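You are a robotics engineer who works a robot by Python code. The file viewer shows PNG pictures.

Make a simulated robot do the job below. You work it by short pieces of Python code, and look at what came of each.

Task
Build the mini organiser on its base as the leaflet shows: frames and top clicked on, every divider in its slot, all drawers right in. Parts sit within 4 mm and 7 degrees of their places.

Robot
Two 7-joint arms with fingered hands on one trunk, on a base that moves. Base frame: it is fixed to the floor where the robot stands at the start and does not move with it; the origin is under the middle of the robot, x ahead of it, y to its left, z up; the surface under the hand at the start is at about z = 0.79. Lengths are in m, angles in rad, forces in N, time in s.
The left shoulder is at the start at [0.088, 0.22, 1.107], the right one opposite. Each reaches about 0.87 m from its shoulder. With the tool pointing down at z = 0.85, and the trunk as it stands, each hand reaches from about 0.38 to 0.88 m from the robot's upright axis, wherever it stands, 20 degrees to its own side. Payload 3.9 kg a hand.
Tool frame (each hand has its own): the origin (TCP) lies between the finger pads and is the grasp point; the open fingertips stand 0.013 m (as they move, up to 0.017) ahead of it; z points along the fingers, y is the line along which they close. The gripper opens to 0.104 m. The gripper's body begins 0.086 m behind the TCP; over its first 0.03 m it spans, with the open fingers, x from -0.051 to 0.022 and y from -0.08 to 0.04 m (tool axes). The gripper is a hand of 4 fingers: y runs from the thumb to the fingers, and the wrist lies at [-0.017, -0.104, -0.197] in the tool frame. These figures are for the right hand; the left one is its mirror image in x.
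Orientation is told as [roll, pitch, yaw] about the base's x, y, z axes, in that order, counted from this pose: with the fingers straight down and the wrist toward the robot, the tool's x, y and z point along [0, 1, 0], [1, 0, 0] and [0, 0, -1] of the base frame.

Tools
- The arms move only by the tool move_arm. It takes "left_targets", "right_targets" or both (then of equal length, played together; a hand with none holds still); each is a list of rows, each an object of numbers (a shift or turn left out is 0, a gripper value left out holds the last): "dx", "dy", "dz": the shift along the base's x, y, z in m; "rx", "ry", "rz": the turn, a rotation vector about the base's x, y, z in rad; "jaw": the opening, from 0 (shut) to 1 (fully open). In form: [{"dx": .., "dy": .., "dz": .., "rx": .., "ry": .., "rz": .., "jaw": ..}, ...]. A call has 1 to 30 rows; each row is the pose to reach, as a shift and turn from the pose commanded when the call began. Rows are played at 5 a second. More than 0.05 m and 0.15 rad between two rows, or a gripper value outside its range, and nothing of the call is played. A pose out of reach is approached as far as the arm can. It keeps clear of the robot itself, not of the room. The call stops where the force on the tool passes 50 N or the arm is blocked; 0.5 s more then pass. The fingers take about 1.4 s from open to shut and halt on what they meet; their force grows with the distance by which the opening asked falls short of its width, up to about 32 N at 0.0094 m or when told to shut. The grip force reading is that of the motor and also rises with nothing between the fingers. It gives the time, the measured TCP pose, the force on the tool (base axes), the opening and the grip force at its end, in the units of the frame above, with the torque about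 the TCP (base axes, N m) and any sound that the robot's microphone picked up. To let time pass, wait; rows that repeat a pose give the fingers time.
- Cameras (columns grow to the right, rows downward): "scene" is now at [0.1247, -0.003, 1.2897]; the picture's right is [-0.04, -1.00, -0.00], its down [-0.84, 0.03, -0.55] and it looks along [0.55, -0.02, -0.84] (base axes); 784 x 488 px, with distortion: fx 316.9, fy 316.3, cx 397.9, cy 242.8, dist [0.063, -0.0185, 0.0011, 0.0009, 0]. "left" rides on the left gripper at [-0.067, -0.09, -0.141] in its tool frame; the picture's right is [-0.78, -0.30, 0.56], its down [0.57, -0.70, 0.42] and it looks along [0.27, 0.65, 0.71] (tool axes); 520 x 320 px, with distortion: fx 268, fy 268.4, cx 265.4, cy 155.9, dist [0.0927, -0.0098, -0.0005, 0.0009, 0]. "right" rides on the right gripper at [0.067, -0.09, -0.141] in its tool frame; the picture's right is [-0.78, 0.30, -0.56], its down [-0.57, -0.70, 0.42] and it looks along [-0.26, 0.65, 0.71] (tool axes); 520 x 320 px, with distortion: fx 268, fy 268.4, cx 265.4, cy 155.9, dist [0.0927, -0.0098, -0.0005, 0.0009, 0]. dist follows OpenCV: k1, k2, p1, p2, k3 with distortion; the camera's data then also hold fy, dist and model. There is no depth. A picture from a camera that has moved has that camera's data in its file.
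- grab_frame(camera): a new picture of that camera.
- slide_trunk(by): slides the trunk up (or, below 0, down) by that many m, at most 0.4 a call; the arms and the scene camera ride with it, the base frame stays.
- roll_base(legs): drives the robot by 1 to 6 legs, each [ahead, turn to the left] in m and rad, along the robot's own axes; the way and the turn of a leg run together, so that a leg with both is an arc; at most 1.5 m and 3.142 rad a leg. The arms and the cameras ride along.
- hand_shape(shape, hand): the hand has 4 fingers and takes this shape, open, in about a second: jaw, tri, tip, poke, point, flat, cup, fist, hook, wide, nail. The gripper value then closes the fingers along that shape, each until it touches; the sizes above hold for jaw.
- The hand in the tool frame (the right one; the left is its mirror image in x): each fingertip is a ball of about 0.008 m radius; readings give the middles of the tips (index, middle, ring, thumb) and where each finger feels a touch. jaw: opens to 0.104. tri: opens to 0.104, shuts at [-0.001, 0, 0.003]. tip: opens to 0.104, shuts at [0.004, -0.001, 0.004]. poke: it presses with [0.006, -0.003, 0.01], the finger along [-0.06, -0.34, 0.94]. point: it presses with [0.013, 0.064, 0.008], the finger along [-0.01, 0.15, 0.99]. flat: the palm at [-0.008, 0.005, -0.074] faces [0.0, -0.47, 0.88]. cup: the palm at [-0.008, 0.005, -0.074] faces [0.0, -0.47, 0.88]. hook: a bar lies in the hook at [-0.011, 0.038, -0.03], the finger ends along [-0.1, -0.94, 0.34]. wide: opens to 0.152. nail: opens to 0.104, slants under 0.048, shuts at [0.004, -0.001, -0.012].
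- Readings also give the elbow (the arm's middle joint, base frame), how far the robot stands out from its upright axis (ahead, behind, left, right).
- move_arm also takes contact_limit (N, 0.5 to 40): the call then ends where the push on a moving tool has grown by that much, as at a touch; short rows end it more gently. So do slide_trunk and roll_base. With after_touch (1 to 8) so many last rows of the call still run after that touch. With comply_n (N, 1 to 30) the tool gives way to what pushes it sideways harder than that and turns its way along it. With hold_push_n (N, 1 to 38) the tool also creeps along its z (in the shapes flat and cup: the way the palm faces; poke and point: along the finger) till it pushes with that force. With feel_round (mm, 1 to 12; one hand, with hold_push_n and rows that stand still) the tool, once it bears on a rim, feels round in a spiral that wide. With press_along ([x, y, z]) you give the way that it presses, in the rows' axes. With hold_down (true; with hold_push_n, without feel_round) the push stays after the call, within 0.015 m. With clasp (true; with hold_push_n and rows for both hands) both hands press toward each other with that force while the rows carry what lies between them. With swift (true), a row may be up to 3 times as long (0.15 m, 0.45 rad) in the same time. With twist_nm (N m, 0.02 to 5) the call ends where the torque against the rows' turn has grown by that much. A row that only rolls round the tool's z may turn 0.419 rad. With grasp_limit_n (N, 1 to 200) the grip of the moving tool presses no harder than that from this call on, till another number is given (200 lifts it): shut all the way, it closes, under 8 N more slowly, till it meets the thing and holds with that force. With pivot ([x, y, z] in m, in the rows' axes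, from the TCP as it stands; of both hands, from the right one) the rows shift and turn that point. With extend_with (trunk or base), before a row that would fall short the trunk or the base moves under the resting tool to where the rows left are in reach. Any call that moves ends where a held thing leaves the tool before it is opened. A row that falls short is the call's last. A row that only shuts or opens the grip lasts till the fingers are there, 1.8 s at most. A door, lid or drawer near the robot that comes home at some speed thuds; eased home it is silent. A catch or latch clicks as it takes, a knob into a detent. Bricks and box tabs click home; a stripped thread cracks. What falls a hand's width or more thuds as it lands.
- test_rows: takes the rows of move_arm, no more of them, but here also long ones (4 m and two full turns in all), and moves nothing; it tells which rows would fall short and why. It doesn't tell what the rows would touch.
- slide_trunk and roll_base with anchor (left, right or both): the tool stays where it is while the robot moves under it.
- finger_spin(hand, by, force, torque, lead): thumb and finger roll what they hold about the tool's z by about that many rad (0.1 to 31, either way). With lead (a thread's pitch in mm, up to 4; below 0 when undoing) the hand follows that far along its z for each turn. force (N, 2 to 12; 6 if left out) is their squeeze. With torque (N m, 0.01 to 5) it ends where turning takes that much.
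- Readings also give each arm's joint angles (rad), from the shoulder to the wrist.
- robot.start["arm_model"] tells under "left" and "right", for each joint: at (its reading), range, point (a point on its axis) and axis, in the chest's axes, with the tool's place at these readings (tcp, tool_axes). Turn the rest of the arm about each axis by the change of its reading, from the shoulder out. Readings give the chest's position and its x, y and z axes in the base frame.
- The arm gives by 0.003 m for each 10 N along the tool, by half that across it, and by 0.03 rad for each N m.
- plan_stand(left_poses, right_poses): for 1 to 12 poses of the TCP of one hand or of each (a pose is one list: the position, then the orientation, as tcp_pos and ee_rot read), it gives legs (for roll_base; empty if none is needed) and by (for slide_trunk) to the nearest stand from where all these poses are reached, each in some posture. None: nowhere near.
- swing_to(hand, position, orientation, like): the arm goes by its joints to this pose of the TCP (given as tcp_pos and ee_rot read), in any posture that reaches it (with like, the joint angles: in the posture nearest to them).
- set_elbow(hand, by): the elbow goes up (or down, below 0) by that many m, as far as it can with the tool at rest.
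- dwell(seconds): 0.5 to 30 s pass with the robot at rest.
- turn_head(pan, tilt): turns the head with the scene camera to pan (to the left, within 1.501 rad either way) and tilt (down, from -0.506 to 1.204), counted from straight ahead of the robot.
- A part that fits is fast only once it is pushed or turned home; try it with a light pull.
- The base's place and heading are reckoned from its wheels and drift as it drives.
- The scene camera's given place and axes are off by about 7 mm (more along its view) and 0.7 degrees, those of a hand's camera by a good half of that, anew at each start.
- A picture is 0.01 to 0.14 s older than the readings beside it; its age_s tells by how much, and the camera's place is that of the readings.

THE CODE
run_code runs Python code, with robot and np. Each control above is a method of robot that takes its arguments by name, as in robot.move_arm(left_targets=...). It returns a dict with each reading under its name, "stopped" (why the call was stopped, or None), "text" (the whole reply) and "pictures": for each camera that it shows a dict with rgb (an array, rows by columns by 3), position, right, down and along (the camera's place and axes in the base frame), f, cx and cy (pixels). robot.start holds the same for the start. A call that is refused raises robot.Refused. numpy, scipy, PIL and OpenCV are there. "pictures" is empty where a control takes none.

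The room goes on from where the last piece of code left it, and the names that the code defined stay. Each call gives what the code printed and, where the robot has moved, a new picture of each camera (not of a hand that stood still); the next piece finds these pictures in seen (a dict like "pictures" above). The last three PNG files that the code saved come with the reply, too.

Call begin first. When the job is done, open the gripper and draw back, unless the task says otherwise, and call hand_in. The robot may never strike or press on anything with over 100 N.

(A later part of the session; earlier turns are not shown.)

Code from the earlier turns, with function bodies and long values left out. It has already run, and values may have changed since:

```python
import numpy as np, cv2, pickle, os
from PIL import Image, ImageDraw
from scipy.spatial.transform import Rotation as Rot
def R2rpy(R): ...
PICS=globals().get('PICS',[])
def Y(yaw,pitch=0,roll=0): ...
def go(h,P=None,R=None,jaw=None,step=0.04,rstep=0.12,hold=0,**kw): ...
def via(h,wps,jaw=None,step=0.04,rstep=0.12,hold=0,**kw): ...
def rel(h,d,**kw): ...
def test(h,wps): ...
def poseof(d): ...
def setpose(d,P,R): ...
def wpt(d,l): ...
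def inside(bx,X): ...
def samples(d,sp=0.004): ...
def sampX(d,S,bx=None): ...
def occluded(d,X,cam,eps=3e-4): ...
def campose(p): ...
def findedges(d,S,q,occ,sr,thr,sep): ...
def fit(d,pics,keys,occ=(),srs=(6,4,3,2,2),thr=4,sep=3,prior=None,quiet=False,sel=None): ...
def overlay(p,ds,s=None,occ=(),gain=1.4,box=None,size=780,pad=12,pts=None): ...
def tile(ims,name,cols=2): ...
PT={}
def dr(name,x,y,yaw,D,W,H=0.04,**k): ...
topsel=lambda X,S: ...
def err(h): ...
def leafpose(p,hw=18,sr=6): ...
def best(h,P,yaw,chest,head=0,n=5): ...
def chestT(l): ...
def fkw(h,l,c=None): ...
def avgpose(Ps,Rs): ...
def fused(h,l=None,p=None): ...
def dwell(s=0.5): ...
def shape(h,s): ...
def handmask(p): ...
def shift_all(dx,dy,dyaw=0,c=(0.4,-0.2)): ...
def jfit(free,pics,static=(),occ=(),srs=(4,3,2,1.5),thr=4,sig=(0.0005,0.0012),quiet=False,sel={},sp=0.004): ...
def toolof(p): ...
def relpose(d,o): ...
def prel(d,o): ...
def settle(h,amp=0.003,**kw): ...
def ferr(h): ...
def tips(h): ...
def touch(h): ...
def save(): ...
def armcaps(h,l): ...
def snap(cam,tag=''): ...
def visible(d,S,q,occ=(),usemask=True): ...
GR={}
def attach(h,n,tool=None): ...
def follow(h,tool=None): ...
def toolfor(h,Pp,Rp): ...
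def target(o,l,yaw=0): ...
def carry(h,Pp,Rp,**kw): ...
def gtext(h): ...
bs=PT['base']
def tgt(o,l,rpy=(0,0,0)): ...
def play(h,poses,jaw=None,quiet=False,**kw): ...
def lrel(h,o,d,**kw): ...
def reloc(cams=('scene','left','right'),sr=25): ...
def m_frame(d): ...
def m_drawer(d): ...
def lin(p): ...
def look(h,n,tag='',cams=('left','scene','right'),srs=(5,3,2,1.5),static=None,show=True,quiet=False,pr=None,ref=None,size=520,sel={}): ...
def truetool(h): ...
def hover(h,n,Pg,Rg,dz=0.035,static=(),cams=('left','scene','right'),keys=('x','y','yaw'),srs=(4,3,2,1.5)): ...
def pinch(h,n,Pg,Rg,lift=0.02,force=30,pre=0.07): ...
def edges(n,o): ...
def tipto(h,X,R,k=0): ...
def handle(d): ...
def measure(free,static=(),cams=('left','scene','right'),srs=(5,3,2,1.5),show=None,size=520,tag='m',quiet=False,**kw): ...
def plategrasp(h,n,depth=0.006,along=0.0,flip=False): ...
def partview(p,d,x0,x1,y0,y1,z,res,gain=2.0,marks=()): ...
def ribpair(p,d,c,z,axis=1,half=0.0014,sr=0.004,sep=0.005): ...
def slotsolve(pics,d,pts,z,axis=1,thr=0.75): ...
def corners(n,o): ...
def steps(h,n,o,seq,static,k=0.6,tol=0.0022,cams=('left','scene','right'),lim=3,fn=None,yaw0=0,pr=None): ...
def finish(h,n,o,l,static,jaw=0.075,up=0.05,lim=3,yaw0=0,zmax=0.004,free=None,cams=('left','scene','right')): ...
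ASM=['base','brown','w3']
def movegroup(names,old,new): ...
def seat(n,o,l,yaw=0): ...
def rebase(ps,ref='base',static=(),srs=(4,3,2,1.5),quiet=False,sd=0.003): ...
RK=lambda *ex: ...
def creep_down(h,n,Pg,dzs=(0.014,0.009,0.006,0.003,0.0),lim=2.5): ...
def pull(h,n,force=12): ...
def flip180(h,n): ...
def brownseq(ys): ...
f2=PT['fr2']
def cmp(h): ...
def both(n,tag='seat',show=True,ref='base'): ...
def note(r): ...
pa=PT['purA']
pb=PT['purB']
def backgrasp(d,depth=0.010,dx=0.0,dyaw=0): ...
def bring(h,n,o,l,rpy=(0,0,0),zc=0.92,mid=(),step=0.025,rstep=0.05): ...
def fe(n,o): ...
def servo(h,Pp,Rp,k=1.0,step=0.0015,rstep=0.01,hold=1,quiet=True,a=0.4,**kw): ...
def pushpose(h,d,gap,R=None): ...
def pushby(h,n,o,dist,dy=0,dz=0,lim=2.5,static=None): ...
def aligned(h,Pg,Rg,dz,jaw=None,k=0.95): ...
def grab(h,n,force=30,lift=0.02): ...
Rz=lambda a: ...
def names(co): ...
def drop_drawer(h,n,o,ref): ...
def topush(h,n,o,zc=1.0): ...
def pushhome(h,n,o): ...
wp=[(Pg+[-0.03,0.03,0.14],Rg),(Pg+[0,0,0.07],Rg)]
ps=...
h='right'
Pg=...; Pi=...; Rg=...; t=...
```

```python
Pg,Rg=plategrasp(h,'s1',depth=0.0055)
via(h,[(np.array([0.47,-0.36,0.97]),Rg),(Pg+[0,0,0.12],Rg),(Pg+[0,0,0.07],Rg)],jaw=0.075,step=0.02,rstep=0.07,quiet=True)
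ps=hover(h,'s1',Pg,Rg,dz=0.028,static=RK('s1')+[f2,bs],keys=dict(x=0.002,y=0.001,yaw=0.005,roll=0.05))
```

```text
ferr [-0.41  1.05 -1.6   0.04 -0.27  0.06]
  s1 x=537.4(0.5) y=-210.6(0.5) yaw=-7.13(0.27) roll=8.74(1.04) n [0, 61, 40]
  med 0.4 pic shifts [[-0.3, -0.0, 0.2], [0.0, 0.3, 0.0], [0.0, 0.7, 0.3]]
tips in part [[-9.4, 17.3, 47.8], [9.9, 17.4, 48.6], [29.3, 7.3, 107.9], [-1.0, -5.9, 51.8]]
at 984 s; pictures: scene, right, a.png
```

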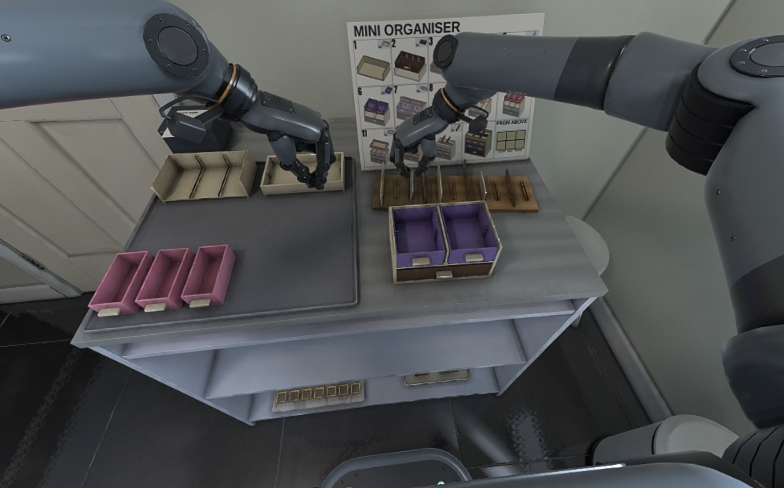

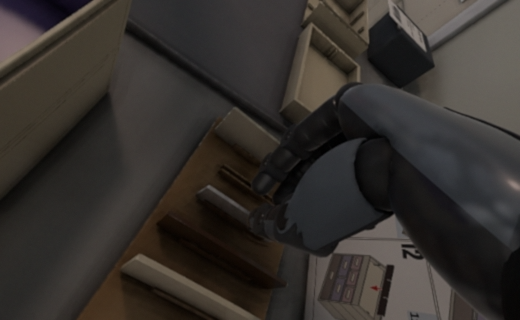

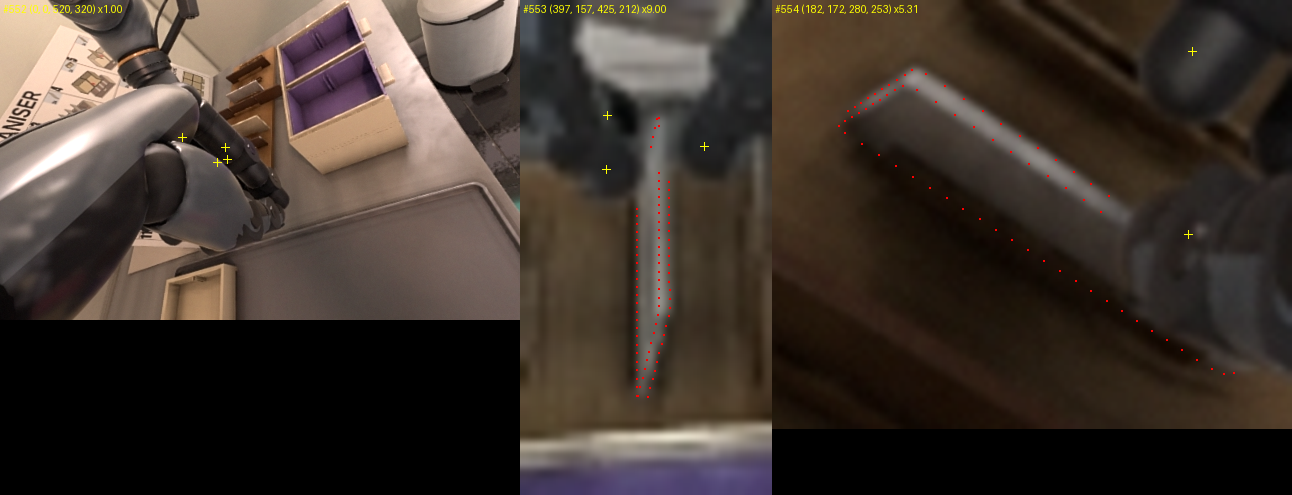

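```python
Pg,Rg=plategrasp(h,'s1',depth=0.0055); Pg=Pg+[0,-0.0003,0]
Pc=aligned(h,Pg,Rg,0.018)
if creep_down(h,'s1',Pc,dzs=(0.013,0.009,0.006,0.003,0.0)):
    rel(h,(0,0,0),jaw=0,hold=4,grasp_limit_n=12,quiet=True); print(gtext(h))
    rel(h,(0.0004,0.003,0.001),step=0.001,hold=1,contact_limit=3,quiet=True)
    PT['s1']['roll']=0.02; PT['s1']['z']+=0.001; attach(h,'s1')
    r=rel(h,(0,0,0.014),step=0.002,hold=1,contact_limit=4,quiet=True)
    if not r['stopped']:
        rel(h,(0,0,0.036),step=0.006,hold=1); dwell(); print(gtext(h))
        ps=look(h,'s1',static=RK('s1')+[f2,bs],ref=f2); cmp(h)
```

```text
offset [-0.6  1.3 -1.4]
0.013 idx [-8.4 12.6 32.1] mid [10.9 12.8 32.9] thumb [  0.1 -10.5  36.1] [-0.3, -0.1, 0.0] []
0.009 idx [-7.9 11.9 28.6] mid [11.4 12.1 29.4] thumb [  0.6 -11.2  32.6] [0.1, 0.6, 0.2] []
0.006 idx [-6.6 11.6 26.3] mid [12.7 11.7 27.1] thumb [  1.8 -11.6  30.3] [0.4, -0.2, 0.3] []
0.003 idx [-7.9 11.7 22.9] mid [11.4 11.8 23.7] thumb [  0.5 -11.5  26.9] [0.0, -0.3, -0.2] []
0.0 idx [-8.6 11.2 20.7] mid [10.7 11.3 21.5] thumb [ -0.2 -12.   24.6] [0.1, 0.7, -0.1] []
right_finger_gap: 0.0 | right_grip_force: 12.2 | right_fingertips: [[0.0076, 0.0074, 0.0037], [-0.0111, 0.0072, 0.0033], [-0.0293, -0.0071, -0.0624], [0.0, -0.0068, 0.0012]] | right_touch: [[0.0074, 0.0023, 0.005], [-0.0111, 0.0029, 0.0041], -, [-0.0002, -0.0013, 0.0023]]
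right t=1002 P=[ 0.5387 -0.2133  0.8746] rpy=[-0.4 -0.1 82.8] err=[ 0.8 -0.5 -3.1] rerr=[ 0.1 -0.4 -0. ] F=[0.5, -0.1, 0.9] T=[-0.01, -0.01, 0.01] gap=0.0 grip=12.2
right_finger_gap: 0.0 | right_grip_force: 11.8 | right_fingertips: [[0.0076, 0.0074, 0.0037], [-0.0111, 0.0072, 0.0033], [-0.0305, -0.0043, -0.0653], [0.0, -0.0068, 0.0012]] | right_touch: [[0.0068, 0.0, 0.0039], [-0.0102, 0.0025, 0.0043], -, [0.0008, -0.0015, 0.0026]]
  s1 x=537.6(0.8) y=-213.1(0.6) z=850.1(1.2) yaw=-6.83(0.96) roll=-2.61(1.00) pitch=1.00(1.96) n [0, 50, 32]
  med 0.42 pic shifts [[0.1, -0.0, -0.0], [0.0, 0.3, 0.0], [0.6, -0.8, 0.9]]
  s1 in fr2: xyz=[184.7  30.2  14.1] rpy=[-2.61  1.   -5.99]
  true-cmd [ 1.5  1.8 -2.9] [ 0.11 -0.35  0.06]  fused-cmd [ 0.8  0.4 -3.2] [ 0.1  -0.32  0.06]  inhand [ 1.7 -2.4 24.7] [ -2.76   1.33 -89.76]
at 1005 s; pictures: scene, right, a.png
```

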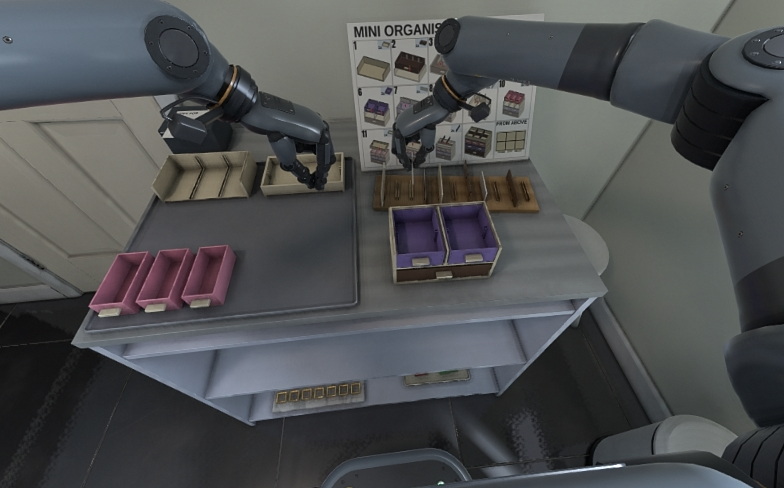

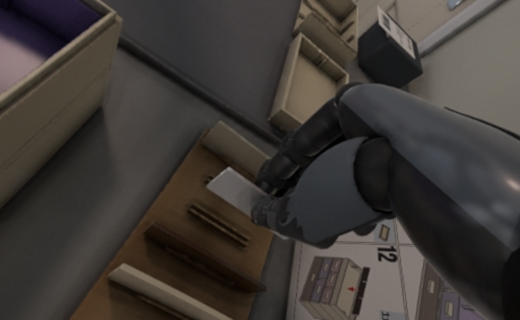

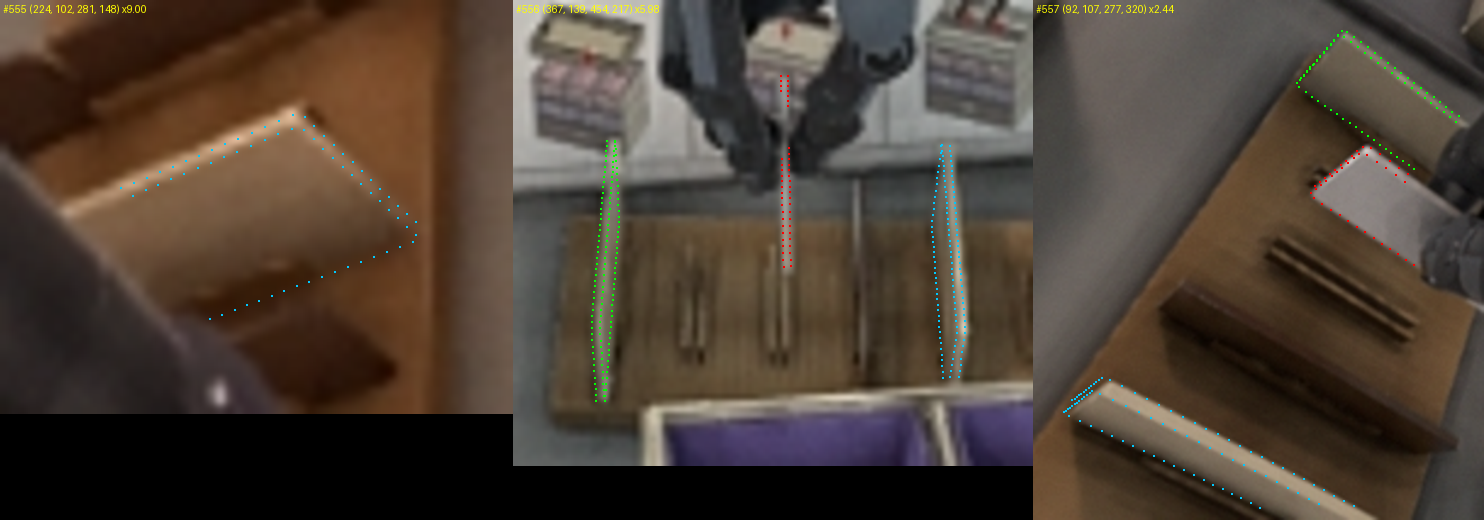

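```python
st=[f2,bs,pa,pb,PT['b3']]
def tgt2(o,l,rpy,yaw0): 
    return wpt(o,l),poseof(o)[1]@Rz(yaw0)@Rot.from_euler('xyz',np.radians(rpy)).as_matrix()
def bring2(h,n,o,l,rpy,yaw0,zc,step=0.015,rstep=0.06):
    d=PT[n]; Pt,Rt=tgt2(o,l,rpy,yaw0)
    wps=[toolfor(h,np.array([d['x'],d['y'],zc]),poseof(d)[1]),toolfor(h,np.r_[Pt[:2],max(zc,Pt[2])],Rt),toolfor(h,Pt,Rt)]
    t=test(h,wps)
    if not t.startswith('every'): print(t[:600]); return False
    go(h,*wps[0],step=0.015,quiet=True); via(h,wps[1:2],step=step,rstep=rstep,hold=1,quiet=True); r=go(h,*wps[2],step=0.008,contact_limit=4,hold=1); settle(h,0.002); dwell(); print(gtext(h)); return not r['stopped']
if bring2(h,'s1',pa,(0,0,0.056),(0,-3,0),90,zc=0.93):
    ps=look(h,'s1',static=st,ref=pa); corners('s1',pa); cmp(h)
```

```text
right t=1018 P=[ 0.3516 -0.195   0.922 ] rpy=[ -4.7  -2.9 179. ] err=[ 1.6  1.  -1.3] rerr=[ 0.4  0.1 -0.1] F=[0.2, 0.1, 0.1] T=[0.0, 0.0, -0.01] gap=0.0 grip=12.0
right_finger_gap: 0.0 | right_grip_force: 12.3 | right_fingertips: [[0.0076, 0.0074, 0.0037], [-0.0111, 0.0072, 0.0033], [-0.0305, -0.0043, -0.0653], [0.0, -0.0068, 0.0012]] | right_touch: [[0.0074, 0.0019, 0.0033], [-0.0107, 0.0007, 0.0027], -, [0.0001, -0.0006, 0.0036]]
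  s1 x=350.2(0.3) y=-194.7(0.5) z=896.0(0.5) yaw=87.22(0.61) roll=-0.50(0.88) pitch=-3.96(1.08) n [30, 52, 31]
  med 0.44 pic shifts [[-0.2, 0.3, 0.2], [-0.0, 0.2, 0.1], [-0.7, -0.2, 0.7]]
  s1 in purA: xyz=[-1.   1.1 53.5] rpy=[-0.5  -3.96 88.06]
     bottom corners [[-2.2, -35.2, 51.0], [0.2, 37.5, 56.0]]
  true-cmd [-0.1  0.  -1.2] [ 0.43  0.06 -0.07]  fused-cmd [ 0.2  0.8 -0.3] [ 0.45  0.03 -0.08]  inhand [ 0.8 -1.6 26.1] [ -3.47   0.71 -91.59]
at 1024 s; pictures: scene, right, a.png
```

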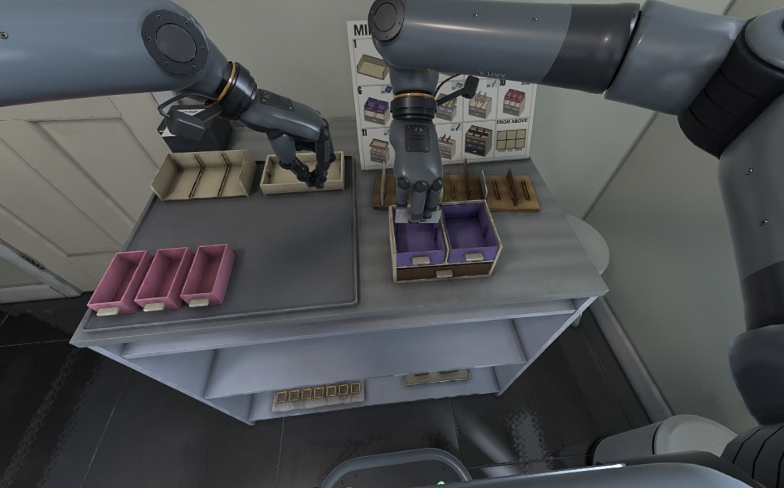

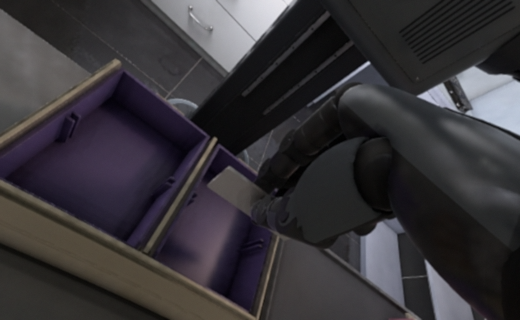

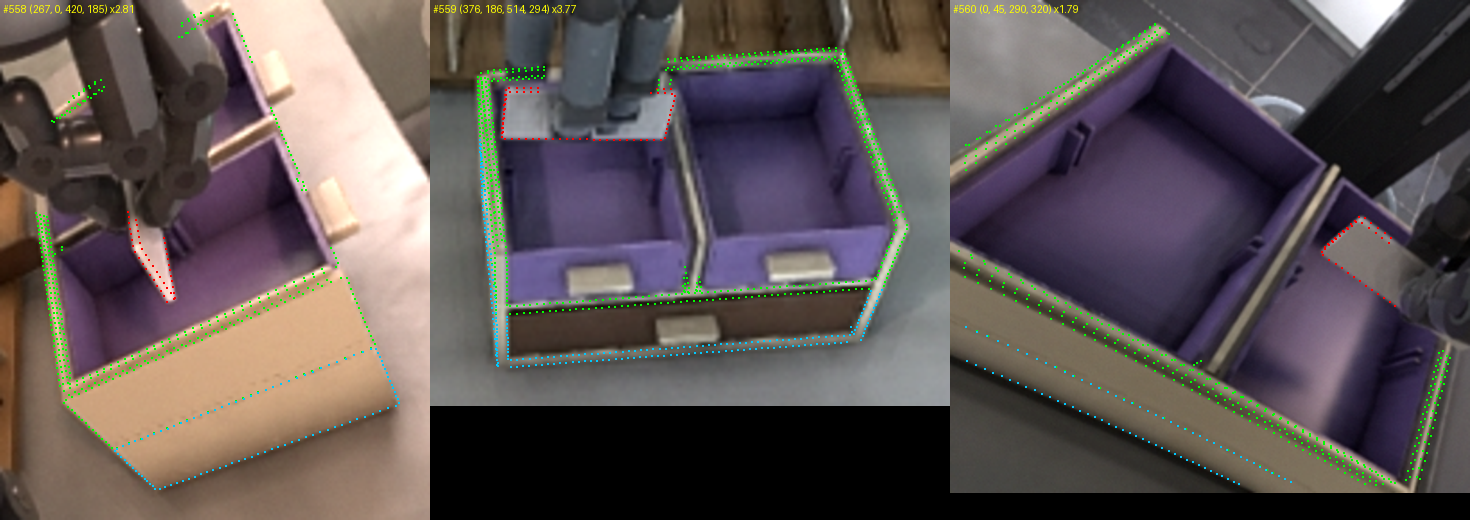

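```python
old=[p for p in PICS if p['id'] in (549,551)]
ims=[]
for p in ps+old:
    for y_ in (0.0355,-0.0355):
        ims.append(partview(p,pa,-0.010,0.010,y_-0.008,y_+0.008,0.0305,0.0001,gain=2.6))
for I in ims:
    dr_=ImageDraw.Draw(I); dr_.line([0,100,25,100],fill=(0,255,0)); dr_.line([135,100,160,100],fill=(0,255,0))
tile(ims,'b.png',10)
```

```text
at 1024 s; pictures: b.png
```

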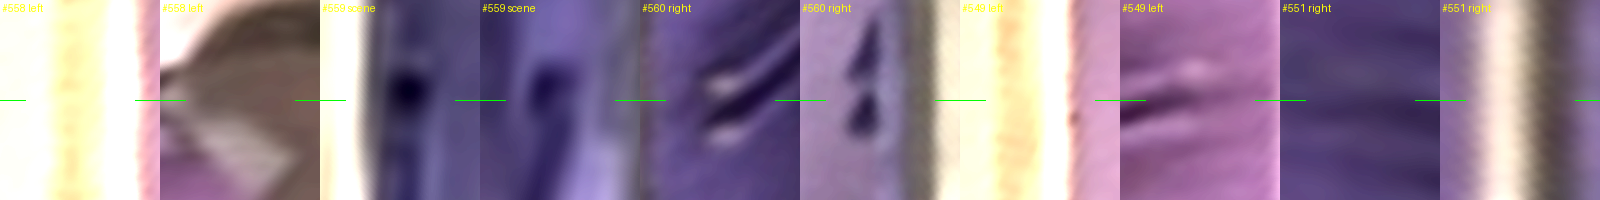

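```python
PRS=dict(x=0.001,y=0.001,z=0.001,yaw=0.008,roll=0.012,pitch=0.012)
def ce(n,o): corners(n,o)
ok=steps(h,'s1',pa,[((0,0,z),(0,-2.5,0)) for z in (0.049,0.045,0.0415,0.038,0.0352)],st,yaw0=90,pr=PRS); cmp(h)
```

```text
s1 in purA: xyz=[ 1.1  0.1 48.4] rpy=[-0.06 -2.63 90.19]
     bottom corners [[1.2, -36.3, 46.7], [1.0, 36.6, 50.0]]
     slip in hand z [0.4 0.3] F [0.7, 0.0, 0.5] T [0.0, 0.02, -0.02]
  s1 in purA: xyz=[-0.6  0.7 44.7] rpy=[-0.15 -2.93 90.26]
     bottom corners [[-0.5, -35.8, 42.9], [-0.8, 37.1, 46.6]]
     slip in hand z [ 0.1 -0.3] F [0.9, -0.3, -0.2] T [0.01, -0.01, -0.02]
  s1 in purA: xyz=[ 0.2 -0.4 42.2] rpy=[-0.25 -2.27 89.99]
     bottom corners [[0.2, -36.8, 40.7], [0.2, 36.1, 43.6]]
     slip in hand z [-0.4 -0.2] F [0.2, 0.1, -0.2] T [0.03, -0.01, 0.0]
  s1 in purA: xyz=[ 0.4 -0.7 37.3] rpy=[ 0.23 -2.69 90.2 ]
     bottom corners [[0.6, -37.1, 35.6], [0.3, 35.8, 39.1]]
     slip in hand z [0.5 0.1] F [0.0, 0.9, 0.4] T [-0.03, 0.03, 0.01]
  s1 in purA: xyz=[ 0.6  0.2 36.5] rpy=[ 0.28 -2.9  90.17]
     bottom corners [[0.7, -36.3, 34.6], [0.5, 36.6, 38.3]]
     slip in hand z [0.8 0.5] F [0.8, -0.2, -0.6] T [0.0, 0.01, 0.02]
  true-cmd [ 1.8 -0.3  1. ] [0.54 0.3  0.3 ]  fused-cmd [ 1.6 -0.2  1.2] [0.58 0.29 0.31]  inhand [ 0.2 -0.5 27. ] [ -3.7   -0.05 -91.35]
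at 1048 s; pictures: scene, right, a.png
```

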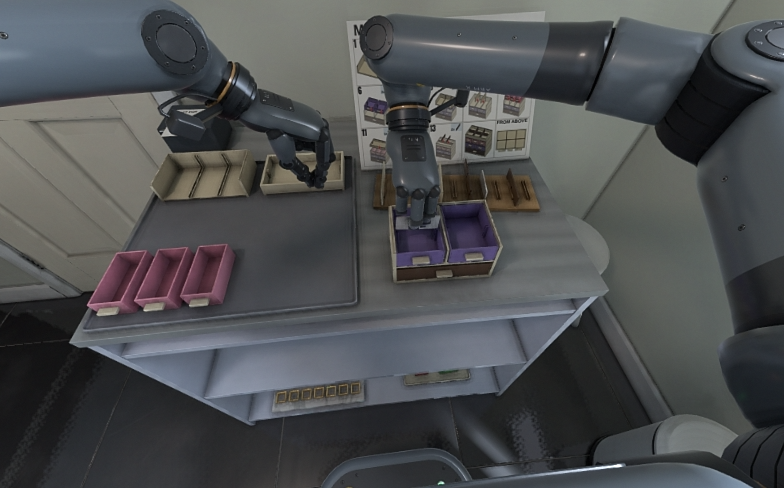

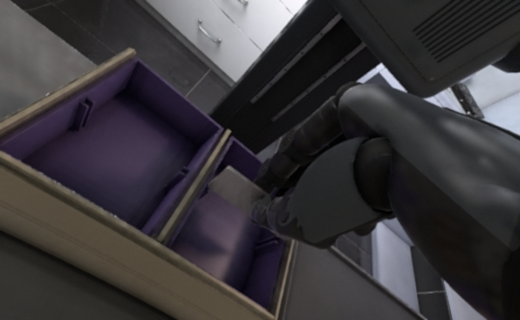

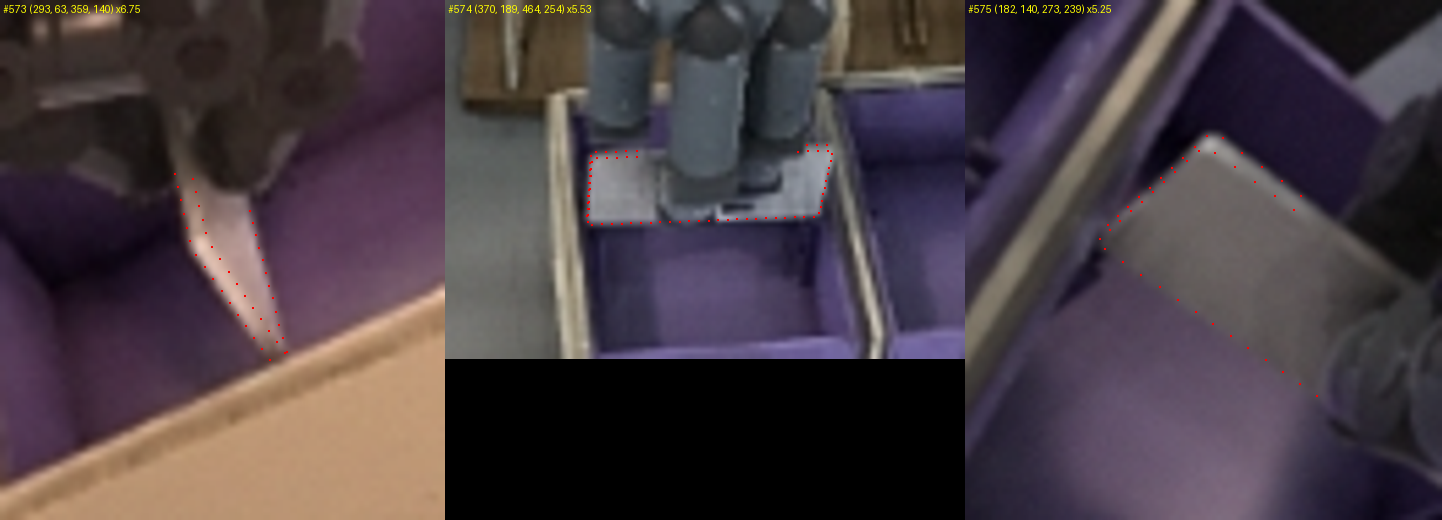

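```python
ok=steps(h,'s1',pa,[((-0.0003,0,0.0335),(0,-2.5,0)),((-0.0002,0,0.031),(0,-2.5,0)),((-0.0001,0,0.0285),(0,-2,0)),((0,0,0.025),(0,-0.7,0)),((0,0,0.02),(0,0,0))],st,yaw0=90,pr=PRS); cmp(h)
```

```text
s1 in purA: xyz=[-0.7 -0.4 33. ] rpy=[-0.06 -2.49 89.89]
     bottom corners [[-0.8, -36.9, 31.4], [-0.6, 36.1, 34.6]]
     slip in hand z [ 0.  -0.2] F [0.1, -0.2, 0.6] T [0.02, -0.01, -0.01]
  s1 in purA: xyz=[ 0.2  0.5 30.9] rpy=[-0.14 -2.42 89.95]
     bottom corners [[0.1, -36.0, 29.4], [0.2, 36.9, 32.5]]
     slip in hand z [0.2 0.3] F [0.7, -0.7, -0.6] T [0.0, 0.0, 0.0]
  s1 in purA: xyz=[ 0.4  0.3 27.1] rpy=[-0.1  -2.06 89.85]
     bottom corners [[0.3, -36.1, 25.8], [0.5, 36.8, 28.5]]
     slip in hand z [-0.5 -0.6] F [-0.7, 0.4, 0.6] T [-0.04, 0.03, -0.01]
  s1 in purA: xyz=[ 0.2  0.2 23.9] rpy=[-0.06 -0.98 89.93]
     bottom corners [[0.1, -36.2, 23.3], [0.2, 36.7, 24.5]]
     slip in hand z [-0.3 -0.5] F [0.1, 0.5, -0.3] T [0.01, 0.01, 0.0]
  s1 in purA: xyz=[ 0.1 -0.2 20.1] rpy=[ 0.04 -0.02 90.06]
     bottom corners [[0.1, -36.7, 20.1], [0.1, 36.3, 20.1]]
     slip in hand z [-0.3 -0.4] F [0.2, -0.6, 0.8] T [0.01, 0.04, 0.0]
  true-cmd [ 1.2 -0.3 -1.9] [ 0.36  0.15 -0.09]  fused-cmd [ 1.1  0.2 -1.2] [ 0.36  0.19 -0.08]  inhand [ 0.1 -0.8 25.9] [ -3.9   -0.44 -91.05]
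at 1070 s; pictures: scene, right, a.png
```

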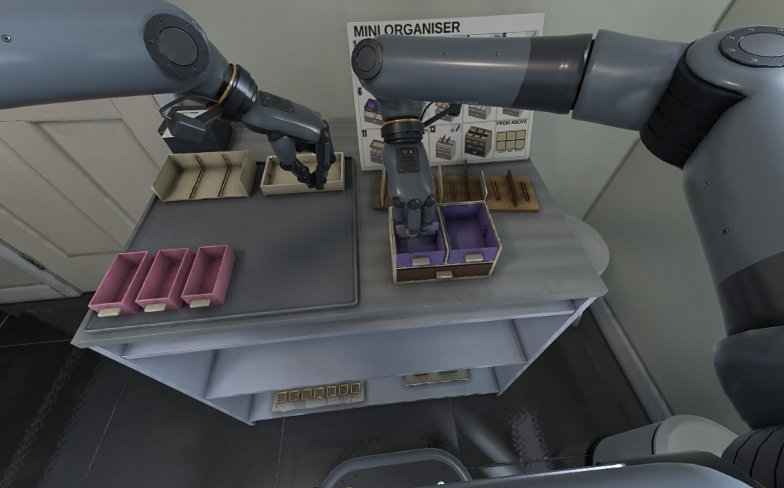

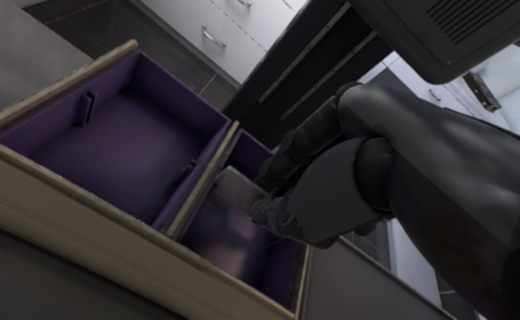

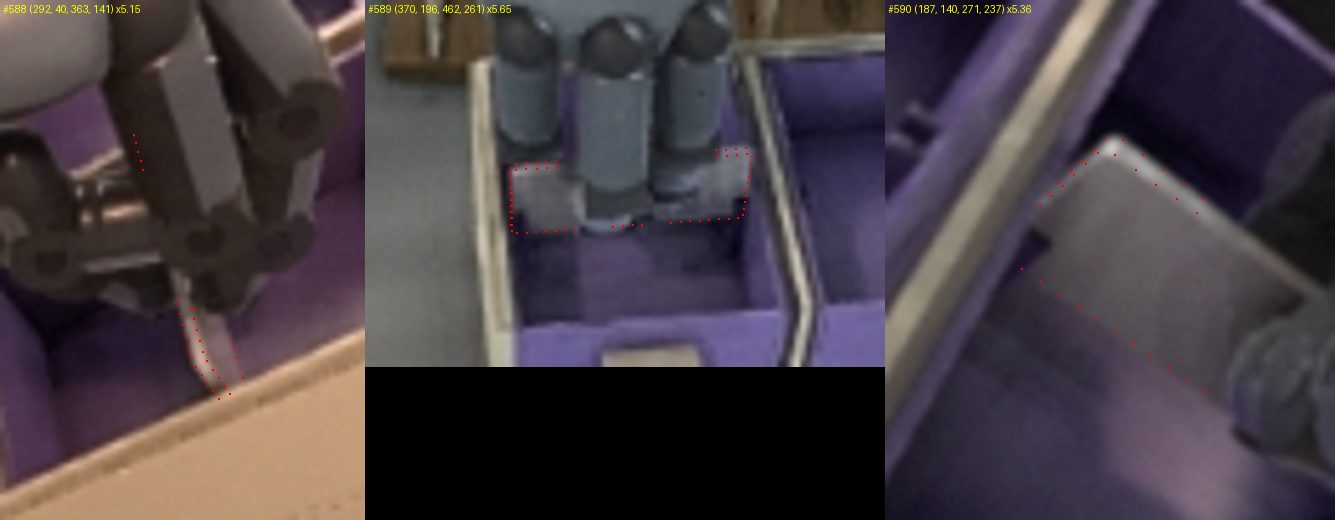

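```python
def finish2(h,n,o,l,static,yaw0=0,jaw=0.06,pr=None,zmax=0.003,up=0.06):
    r=servo(h,*tgt2(o,np.array(l)-[0,0,0.0015],(0,0,0),yaw0),step=0.001,contact_limit=3,hold=2,quiet=False); print(gtext(h))
    ps=look(h,n,static=static,ref=o,show=False,quiet=True,srs=(3,2,1.5),pr=pr); corners(n,o)
    if relpose(PT[n],o)[0][2]>l[2]+zmax: print('NOT DOWN'); tile([overlay(p,[PT[n]],occ=PT.values(),size=520,pad=25) for p in ps],'a.png',3); return False
    rel(h,(0,0,0),jaw=jaw,hold=2,quiet=True); GR.pop(h); print(gtext(h))
    r=rel(h,(0,0,0.016),step=0.002,contact_limit=3,quiet=True); rel(h,(0,0,up-0.016),step=0.01,hold=1,quiet=True); dwell()
    setpose(PT[n],*tgt2(o,l,(0,0,0),yaw0))
    ps=measure([(PT[n],dict(x=0.002,y=0.002,z=0.003,yaw=0.02,roll=0.03,pitch=0.03))],static=static,srs=(3,2,1.5)); prel(PT[n],o); corners(n,o)
    return True
ok=steps(h,'s1',pa,[((0,0,z),(0,0,0)) for z in (0.013,0.006)],st,yaw0=90,pr=PRS)
if ok: print(finish2(h,'s1',pa,(0,0,0.0025),st,yaw0=90,pr=PRS))
```

```text
s1 in purA: xyz=[ 0.3  0.2 14.2] rpy=[ 0.05 -0.19 90.1 ]
     bottom corners [[0.4, -36.3, 14.1], [0.3, 36.7, 14.3]]
     slip in hand z [ 0.1 -0. ] F [-0.6, 0.3, -0.5] T [0.01, 0.0, 0.03]
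  s1 in purA: xyz=[0.1 0.6 6.3] rpy=[ 0.04 -0.17 90.06]
     bottom corners [[0.1, -35.9, 6.1], [0.0, 37.1, 6.4]]
     slip in hand z [ 0. -0.] F [0.0, 0.7, -0.6] T [0.01, 0.0, -0.03]
  STOP stopped in row 8 (right hand): the force on the tool changed by as much as was asked; the comma
right t=1084 P=[ 0.3501 -0.1944  0.8726] rpy=[   0.2   -4.  -179.7] err=[-0.5  1.3  0.6] rerr=[0.7 0.3 0.1] F=[-0.2, 0.1, 1.1] T=[0.02, -0.03, 0.01] gap=0.0 grip=11.8
right_finger_gap: 0.0 | right_grip_force: 11.8 | right_fingertips: [[0.0068, 0.0069, 0.0043], [-0.0117, 0.0067, 0.0042], [-0.0305, -0.0043, -0.0653], [0.0, -0.0068, 0.0012]] | right_touch: [[0.0059, 0.0016, 0.0047], [-0.0114, 0.0011, 0.0028], -, [0.0002, -0.0009, 0.0031]]
  s1 in purA: xyz=[-1.5  1.6  3.7] rpy=[ 0.03 -0.08 90.04]
     bottom corners [[-1.5, -34.9, 3.7], [-1.5, 38.1, 3.8]]
right_finger_gap: 0.0069 | right_grip_force: 0.0 | right_fingertips: [[0.0081, 0.0108, 0.0036], [-0.0111, 0.0108, 0.0031], [-0.0305, -0.0069, -0.0548], [-0.0006, -0.0107, 0.0021]]
  s1 x=350.2(0.3) y=-196.9(0.7) z=844.7(0.4) yaw=89.13(0.47) roll=-0.03(0.72) pitch=-0.03(0.93) n [49, 75, 60]
  med 0.44 pic shifts [[0.0, 0.1, 0.1], [0.0, 0.2, 0.1], [-0.1, -0.1, -0.1]]
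  s1 in purA: xyz=[-0.9 -1.1  2.2] rpy=[-0.03 -0.03 89.97]
     bottom corners [[-1.0, -37.6, 2.1], [-0.9, 35.4, 2.2]]
True
at 1095 s; pictures: scene, right, a.png
```

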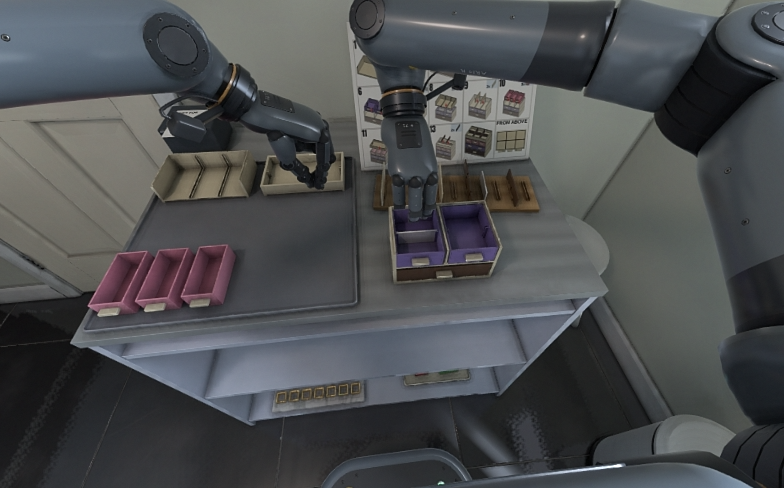

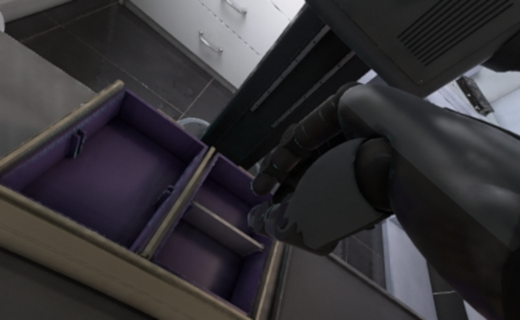

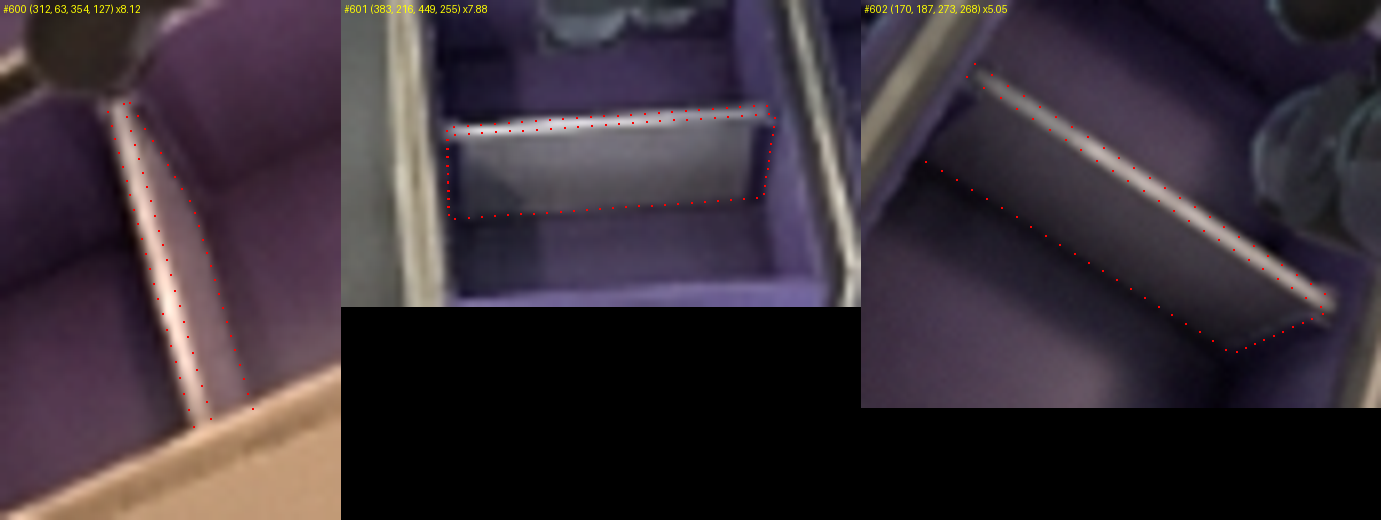

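```python
setpose(PT['s1'],*tgt2(pa,(0,0,0.0025),(0,0,0),90)); ASM.append('s1'); save()
Pg,Rg=plategrasp(h,'s2',depth=0.0055)
rel(h,(0,0,0.05),step=0.015,quiet=True)
via(h,[(np.array([0.42,-0.30,0.985]),Y(125)),(Pg+[0,0,0.14],Rg),(Pg+[0,0,0.07],Rg)],jaw=0.075,step=0.02,rstep=0.07,quiet=True)
ps=hover(h,'s2',Pg,Rg,dz=0.028,static=[f2,bs,PT['b1']],keys=dict(x=0.002,y=0.001,yaw=0.005,roll=0.05))
jfit([(PT[n_],dict(x=0.002,y=0.001,yaw=0.003,roll=0.05)) for n_ in ('b2','kl','k1','k2')],ps,static=[f2,bs,PT['b1'],PT['s2']],occ=PT.values(),srs=(3,2,1.5))
tile([overlay(p,[PT[n_] for n_ in ('b2','kl','k1','k2')],occ=PT.values(),size=520) for p in ps],'b.png',3)
```

```text
ferr [-1.37  1.56 -1.35  0.31 -0.64 -0.08]
  s2 x=516.9(0.5) y=-370.3(0.5) yaw=-7.13(0.27) roll=1.38(1.08) n [55, 44, 47]
  med 0.43 pic shifts [[0.0, -0.0, 0.1], [0.0, 0.3, 0.1], [-0.1, 0.5, 0.2]]
tips in part [[-9.5, 15.6, 50.8], [9.4, 15.9, 50.2], [27.4, -3.7, 108.9], [-1.7, -9.5, 50.5]]
  b2 x=529.0(0.4) y=-274.9(0.6) yaw=-7.16(0.17) roll=0.61(1.01) n [48, 93, 58]
  kl x=521.1(0.7) y=-338.2(0.5) yaw=-7.16(0.16) roll=-0.63(1.47) n [89, 94, 52]
  k1 x=533.9(0.7) y=-242.3(0.6) yaw=-7.14(0.17) roll=-1.57(1.75) n [20, 80, 37]
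  k2 x=508.1(0.7) y=-433.7(0.4) yaw=-7.16(0.17) roll=2.23(1.19) n [55, 85, 30]
  med 0.41 pic shifts [[0.0, -0.0, 0.2], [0.0, 0.3, 0.1], [-0.2, 0.5, 0.3]]
at 1112 s; pictures: scene, right, a.png, b.png
```

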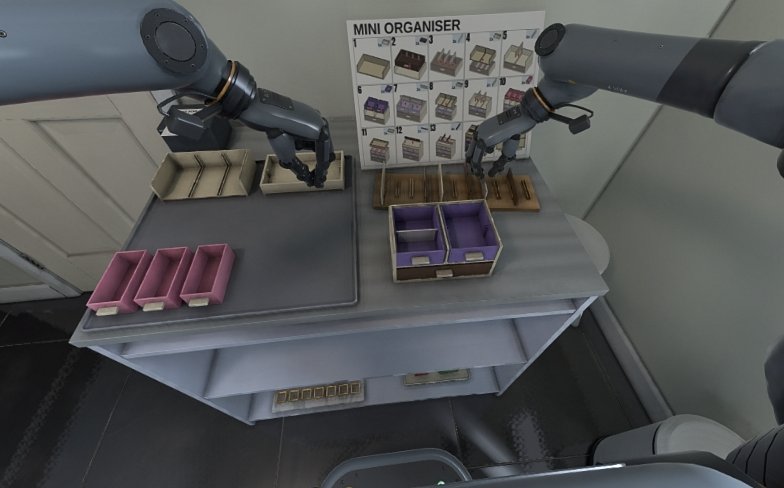

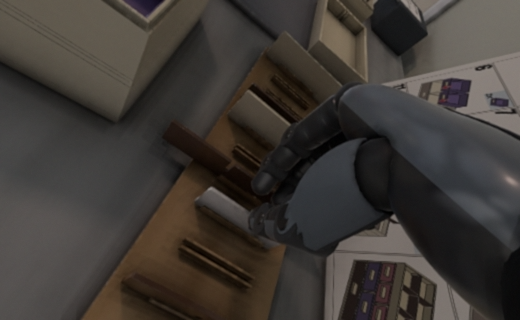

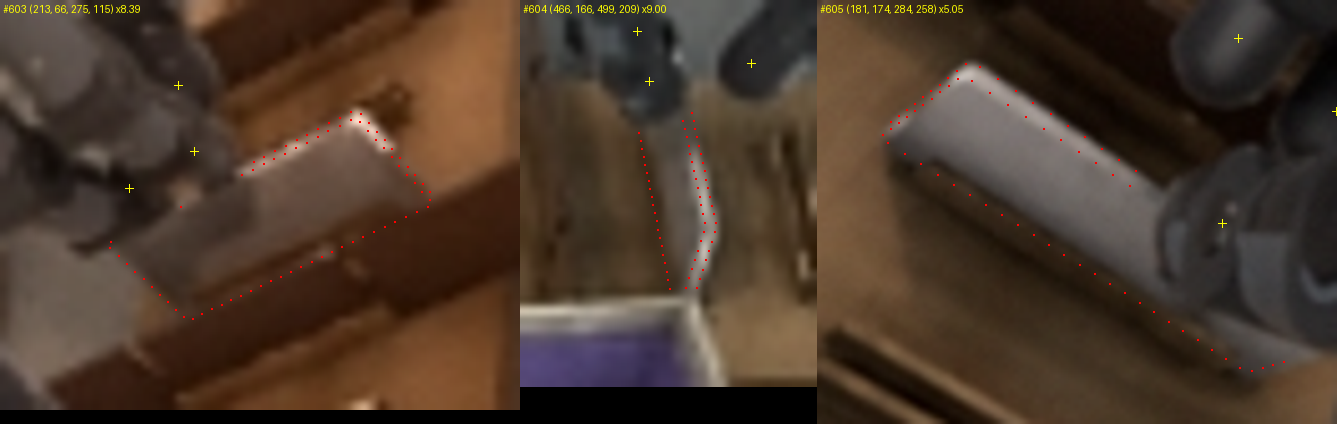

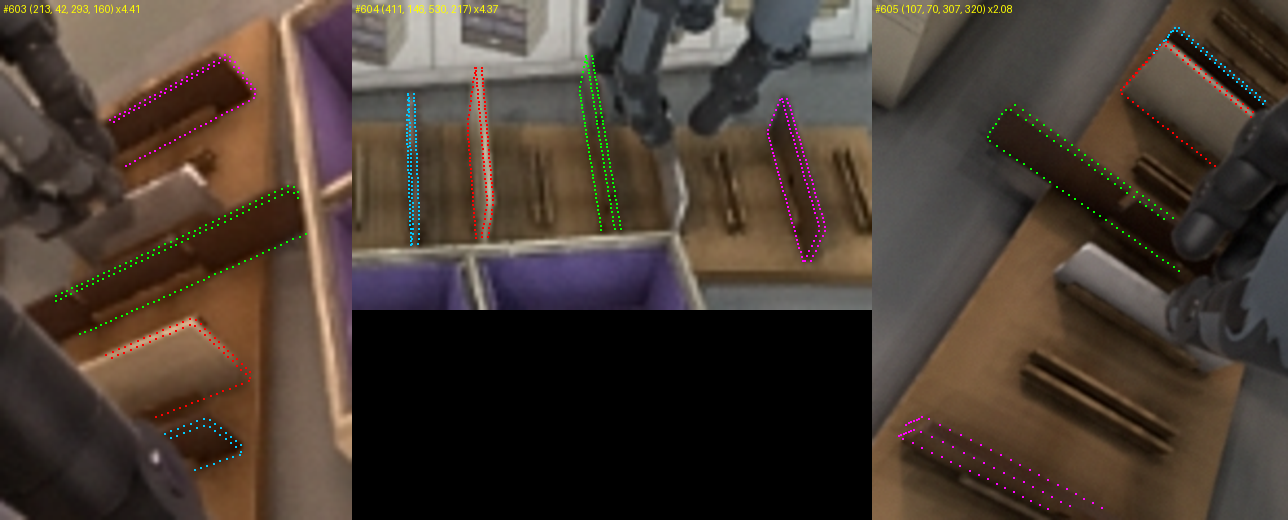

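```python
Pg,Rg=plategrasp(h,'s2',depth=0.0055); Pg=Pg+[0,-0.0005,0.0005]
Pc=aligned(h,Pg,Rg,0.018)
if creep_down(h,'s2',Pc,dzs=(0.013,0.009,0.006,0.003,0.0)) and pull(h,'s2'):
    ps=look(h,'s2',static=RK('s2')+[f2,bs],ref=f2); cmp(h)
    go('left',np.array([0.385,-0.11,0.97]),Y(-75),step=0.02,quiet=True)
    st=[f2,bs,pa,pb,PT['b3'],PT['s1']]
    if bring2(h,'s2',pb,(0,0,0.056),(0,-2.5,0),90,zc=0.93):
        ps=look(h,'s2',static=st,ref=pb); corners('s2',pb); cmp(h)
        ims=[partview(p,pb,-0.010,0.010,y_-0.008,y_+0.008,0.0322,0.0001,gain=2.6) for p in ps+old for y_ in (0.0355,-0.0355)]
        for I in ims:
            dr_=ImageDraw.Draw(I); dr_.line([0,100,25,100],fill=(0,255,0)); dr_.line([135,100,160,100],fill=(0,255,0))
        tile(ims,'b.png',10)
```

```text
offset [-0.7  1.2 -1.2]
0.013 idx [-7.3 12.7 36.8] mid [11.5 12.9 36.2] thumb [  0.5 -12.4  36.5] [-0.6, -0.2, 0.0] []
0.009 idx [-6.4 12.9 33.8] mid [12.4 13.1 33.2] thumb [  1.3 -12.2  33.5] [-0.3, 0.1, -0.1] []
0.006 idx [-5.9 12.  30.3] mid [12.9 12.3 29.7] thumb [  1.9 -13.1  30. ] [-0.9, 0.1, -0.1] []
0.003 idx [-7.4 12.1 26.3] mid [11.4 12.3 25.7] thumb [  0.4 -13.1  26.1] [0.6, 0.3, 0.9] []
0.0 idx [-6.8 12.4 24.8] mid [12.  12.7 24.2] thumb [  1.  -12.7  24.6] [-0.1, -0.1, 0.0] []
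right_finger_gap: 0.0001 | right_grip_force: 11.8 | right_fingertips: [[0.007, 0.0064, 0.0023], [-0.0106, 0.0058, 0.0036], [-0.0291, -0.0082, -0.0627], [-0.0004, -0.0068, 0.0024]] | right_touch: [[0.0067, 0.0029, 0.0037], [-0.011, 0.001, 0.0038], -, [-0.001, -0.0009, 0.0034]]
right t=1128 P=[ 0.5171 -0.3699  0.877 ] rpy=[-0.6 -0.3 82.7] err=[-0.4  2.6 -0.5] rerr=[ 0.3 -0.7 -0.1] F=[-0.4, -0.1, -0.8] T=[-0.05, -0.04, 0.0] gap=0.0001 grip=11.8
right_finger_gap: 0.0001 | right_grip_force: 12.1 | right_fingertips: [[0.0071, 0.0071, 0.0039], [-0.0119, 0.0046, 0.0042], [-0.0297, -0.0038, -0.0646], [-0.0001, -0.0074, 0.0026]] | right_touch: [[0.0074, 0.0024, 0.0035], [-0.0101, 0.0, 0.0028], -, [-0.0014, -0.0023, 0.0025]]
  s2 x=516.2(0.5) y=-373.1(0.4) z=848.5(0.6) yaw=-13.61(0.88) roll=-3.30(1.13) pitch=-0.12(1.18) n [46, 40, 31]
  med 0.4 pic shifts [[-0.1, 0.0, 0.1], [0.0, 0.3, 0.1], [0.0, 0.5, 0.2]]
  s2 in fr2: xyz=[ 165.6 -130.1   12.5] rpy=[ -3.3   -0.12 -12.78]
  true-cmd [-0.7  1.6 -1.3] [ 0.23 -0.62 -0.08]  fused-cmd [-1.   2.3 -1. ] [ 0.25 -0.58 -0.08]  inhand [ 0.6 -2.5 27.6] [ -3.67   0.44 -96.4 ]
right t=1146 P=[ 0.3488 -0.2857  0.9247] rpy=[  -4.    -3.6 -174.4] err=[-0.4  0.8 -1.5] rerr=[ 0.6  0.4 -0.1] F=[-0.5, -0.4, 0.2] T=[0.01, 0.01, -0.03] gap=0.0001 grip=12.4
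right_finger_gap: 0.0001 | right_grip_force: 11.8 | right_fingertips: [[0.0071, 0.0071, 0.0039], [-0.0109, 0.0051, 0.0031], [-0.0297, -0.0038, -0.0646], [-0.0013, -0.0077, 0.0027]] | right_touch: [[0.0075, 0.0009, 0.0031], [-0.0114, -0.0004, 0.0023], -, [-0.0017, -0.0021, 0.0024]]
  s2 x=349.5(0.3) y=-285.5(0.5) z=896.5(0.5) yaw=89.51(0.60) roll=0.39(0.94) pitch=-4.01(1.10) n [34, 49, 30]
  med 0.41 pic shifts [[-0.3, -0.1, -0.1], [0.0, 0.1, 0.1], [-0.2, 0.3, -0.4]]
  s2 in purB: xyz=[-0.4 -0.1 54. ] rpy=[ 0.39 -4.01 90.35]
     bottom corners [[-0.2, -36.5, 51.5], [-0.7, 36.3, 56.6]]
  true-cmd [ 0.1 -1.3 -1.2] [ 0.63  0.21 -0.13]  fused-cmd [-0.5 -1.1 -1.2] [ 0.59  0.21 -0.1 ]  inhand [-0.3 -2.1 28.5] [ -3.47  -0.4  -95.85]
at 1152 s; pictures: scene, right, left, a.png, b.png
```

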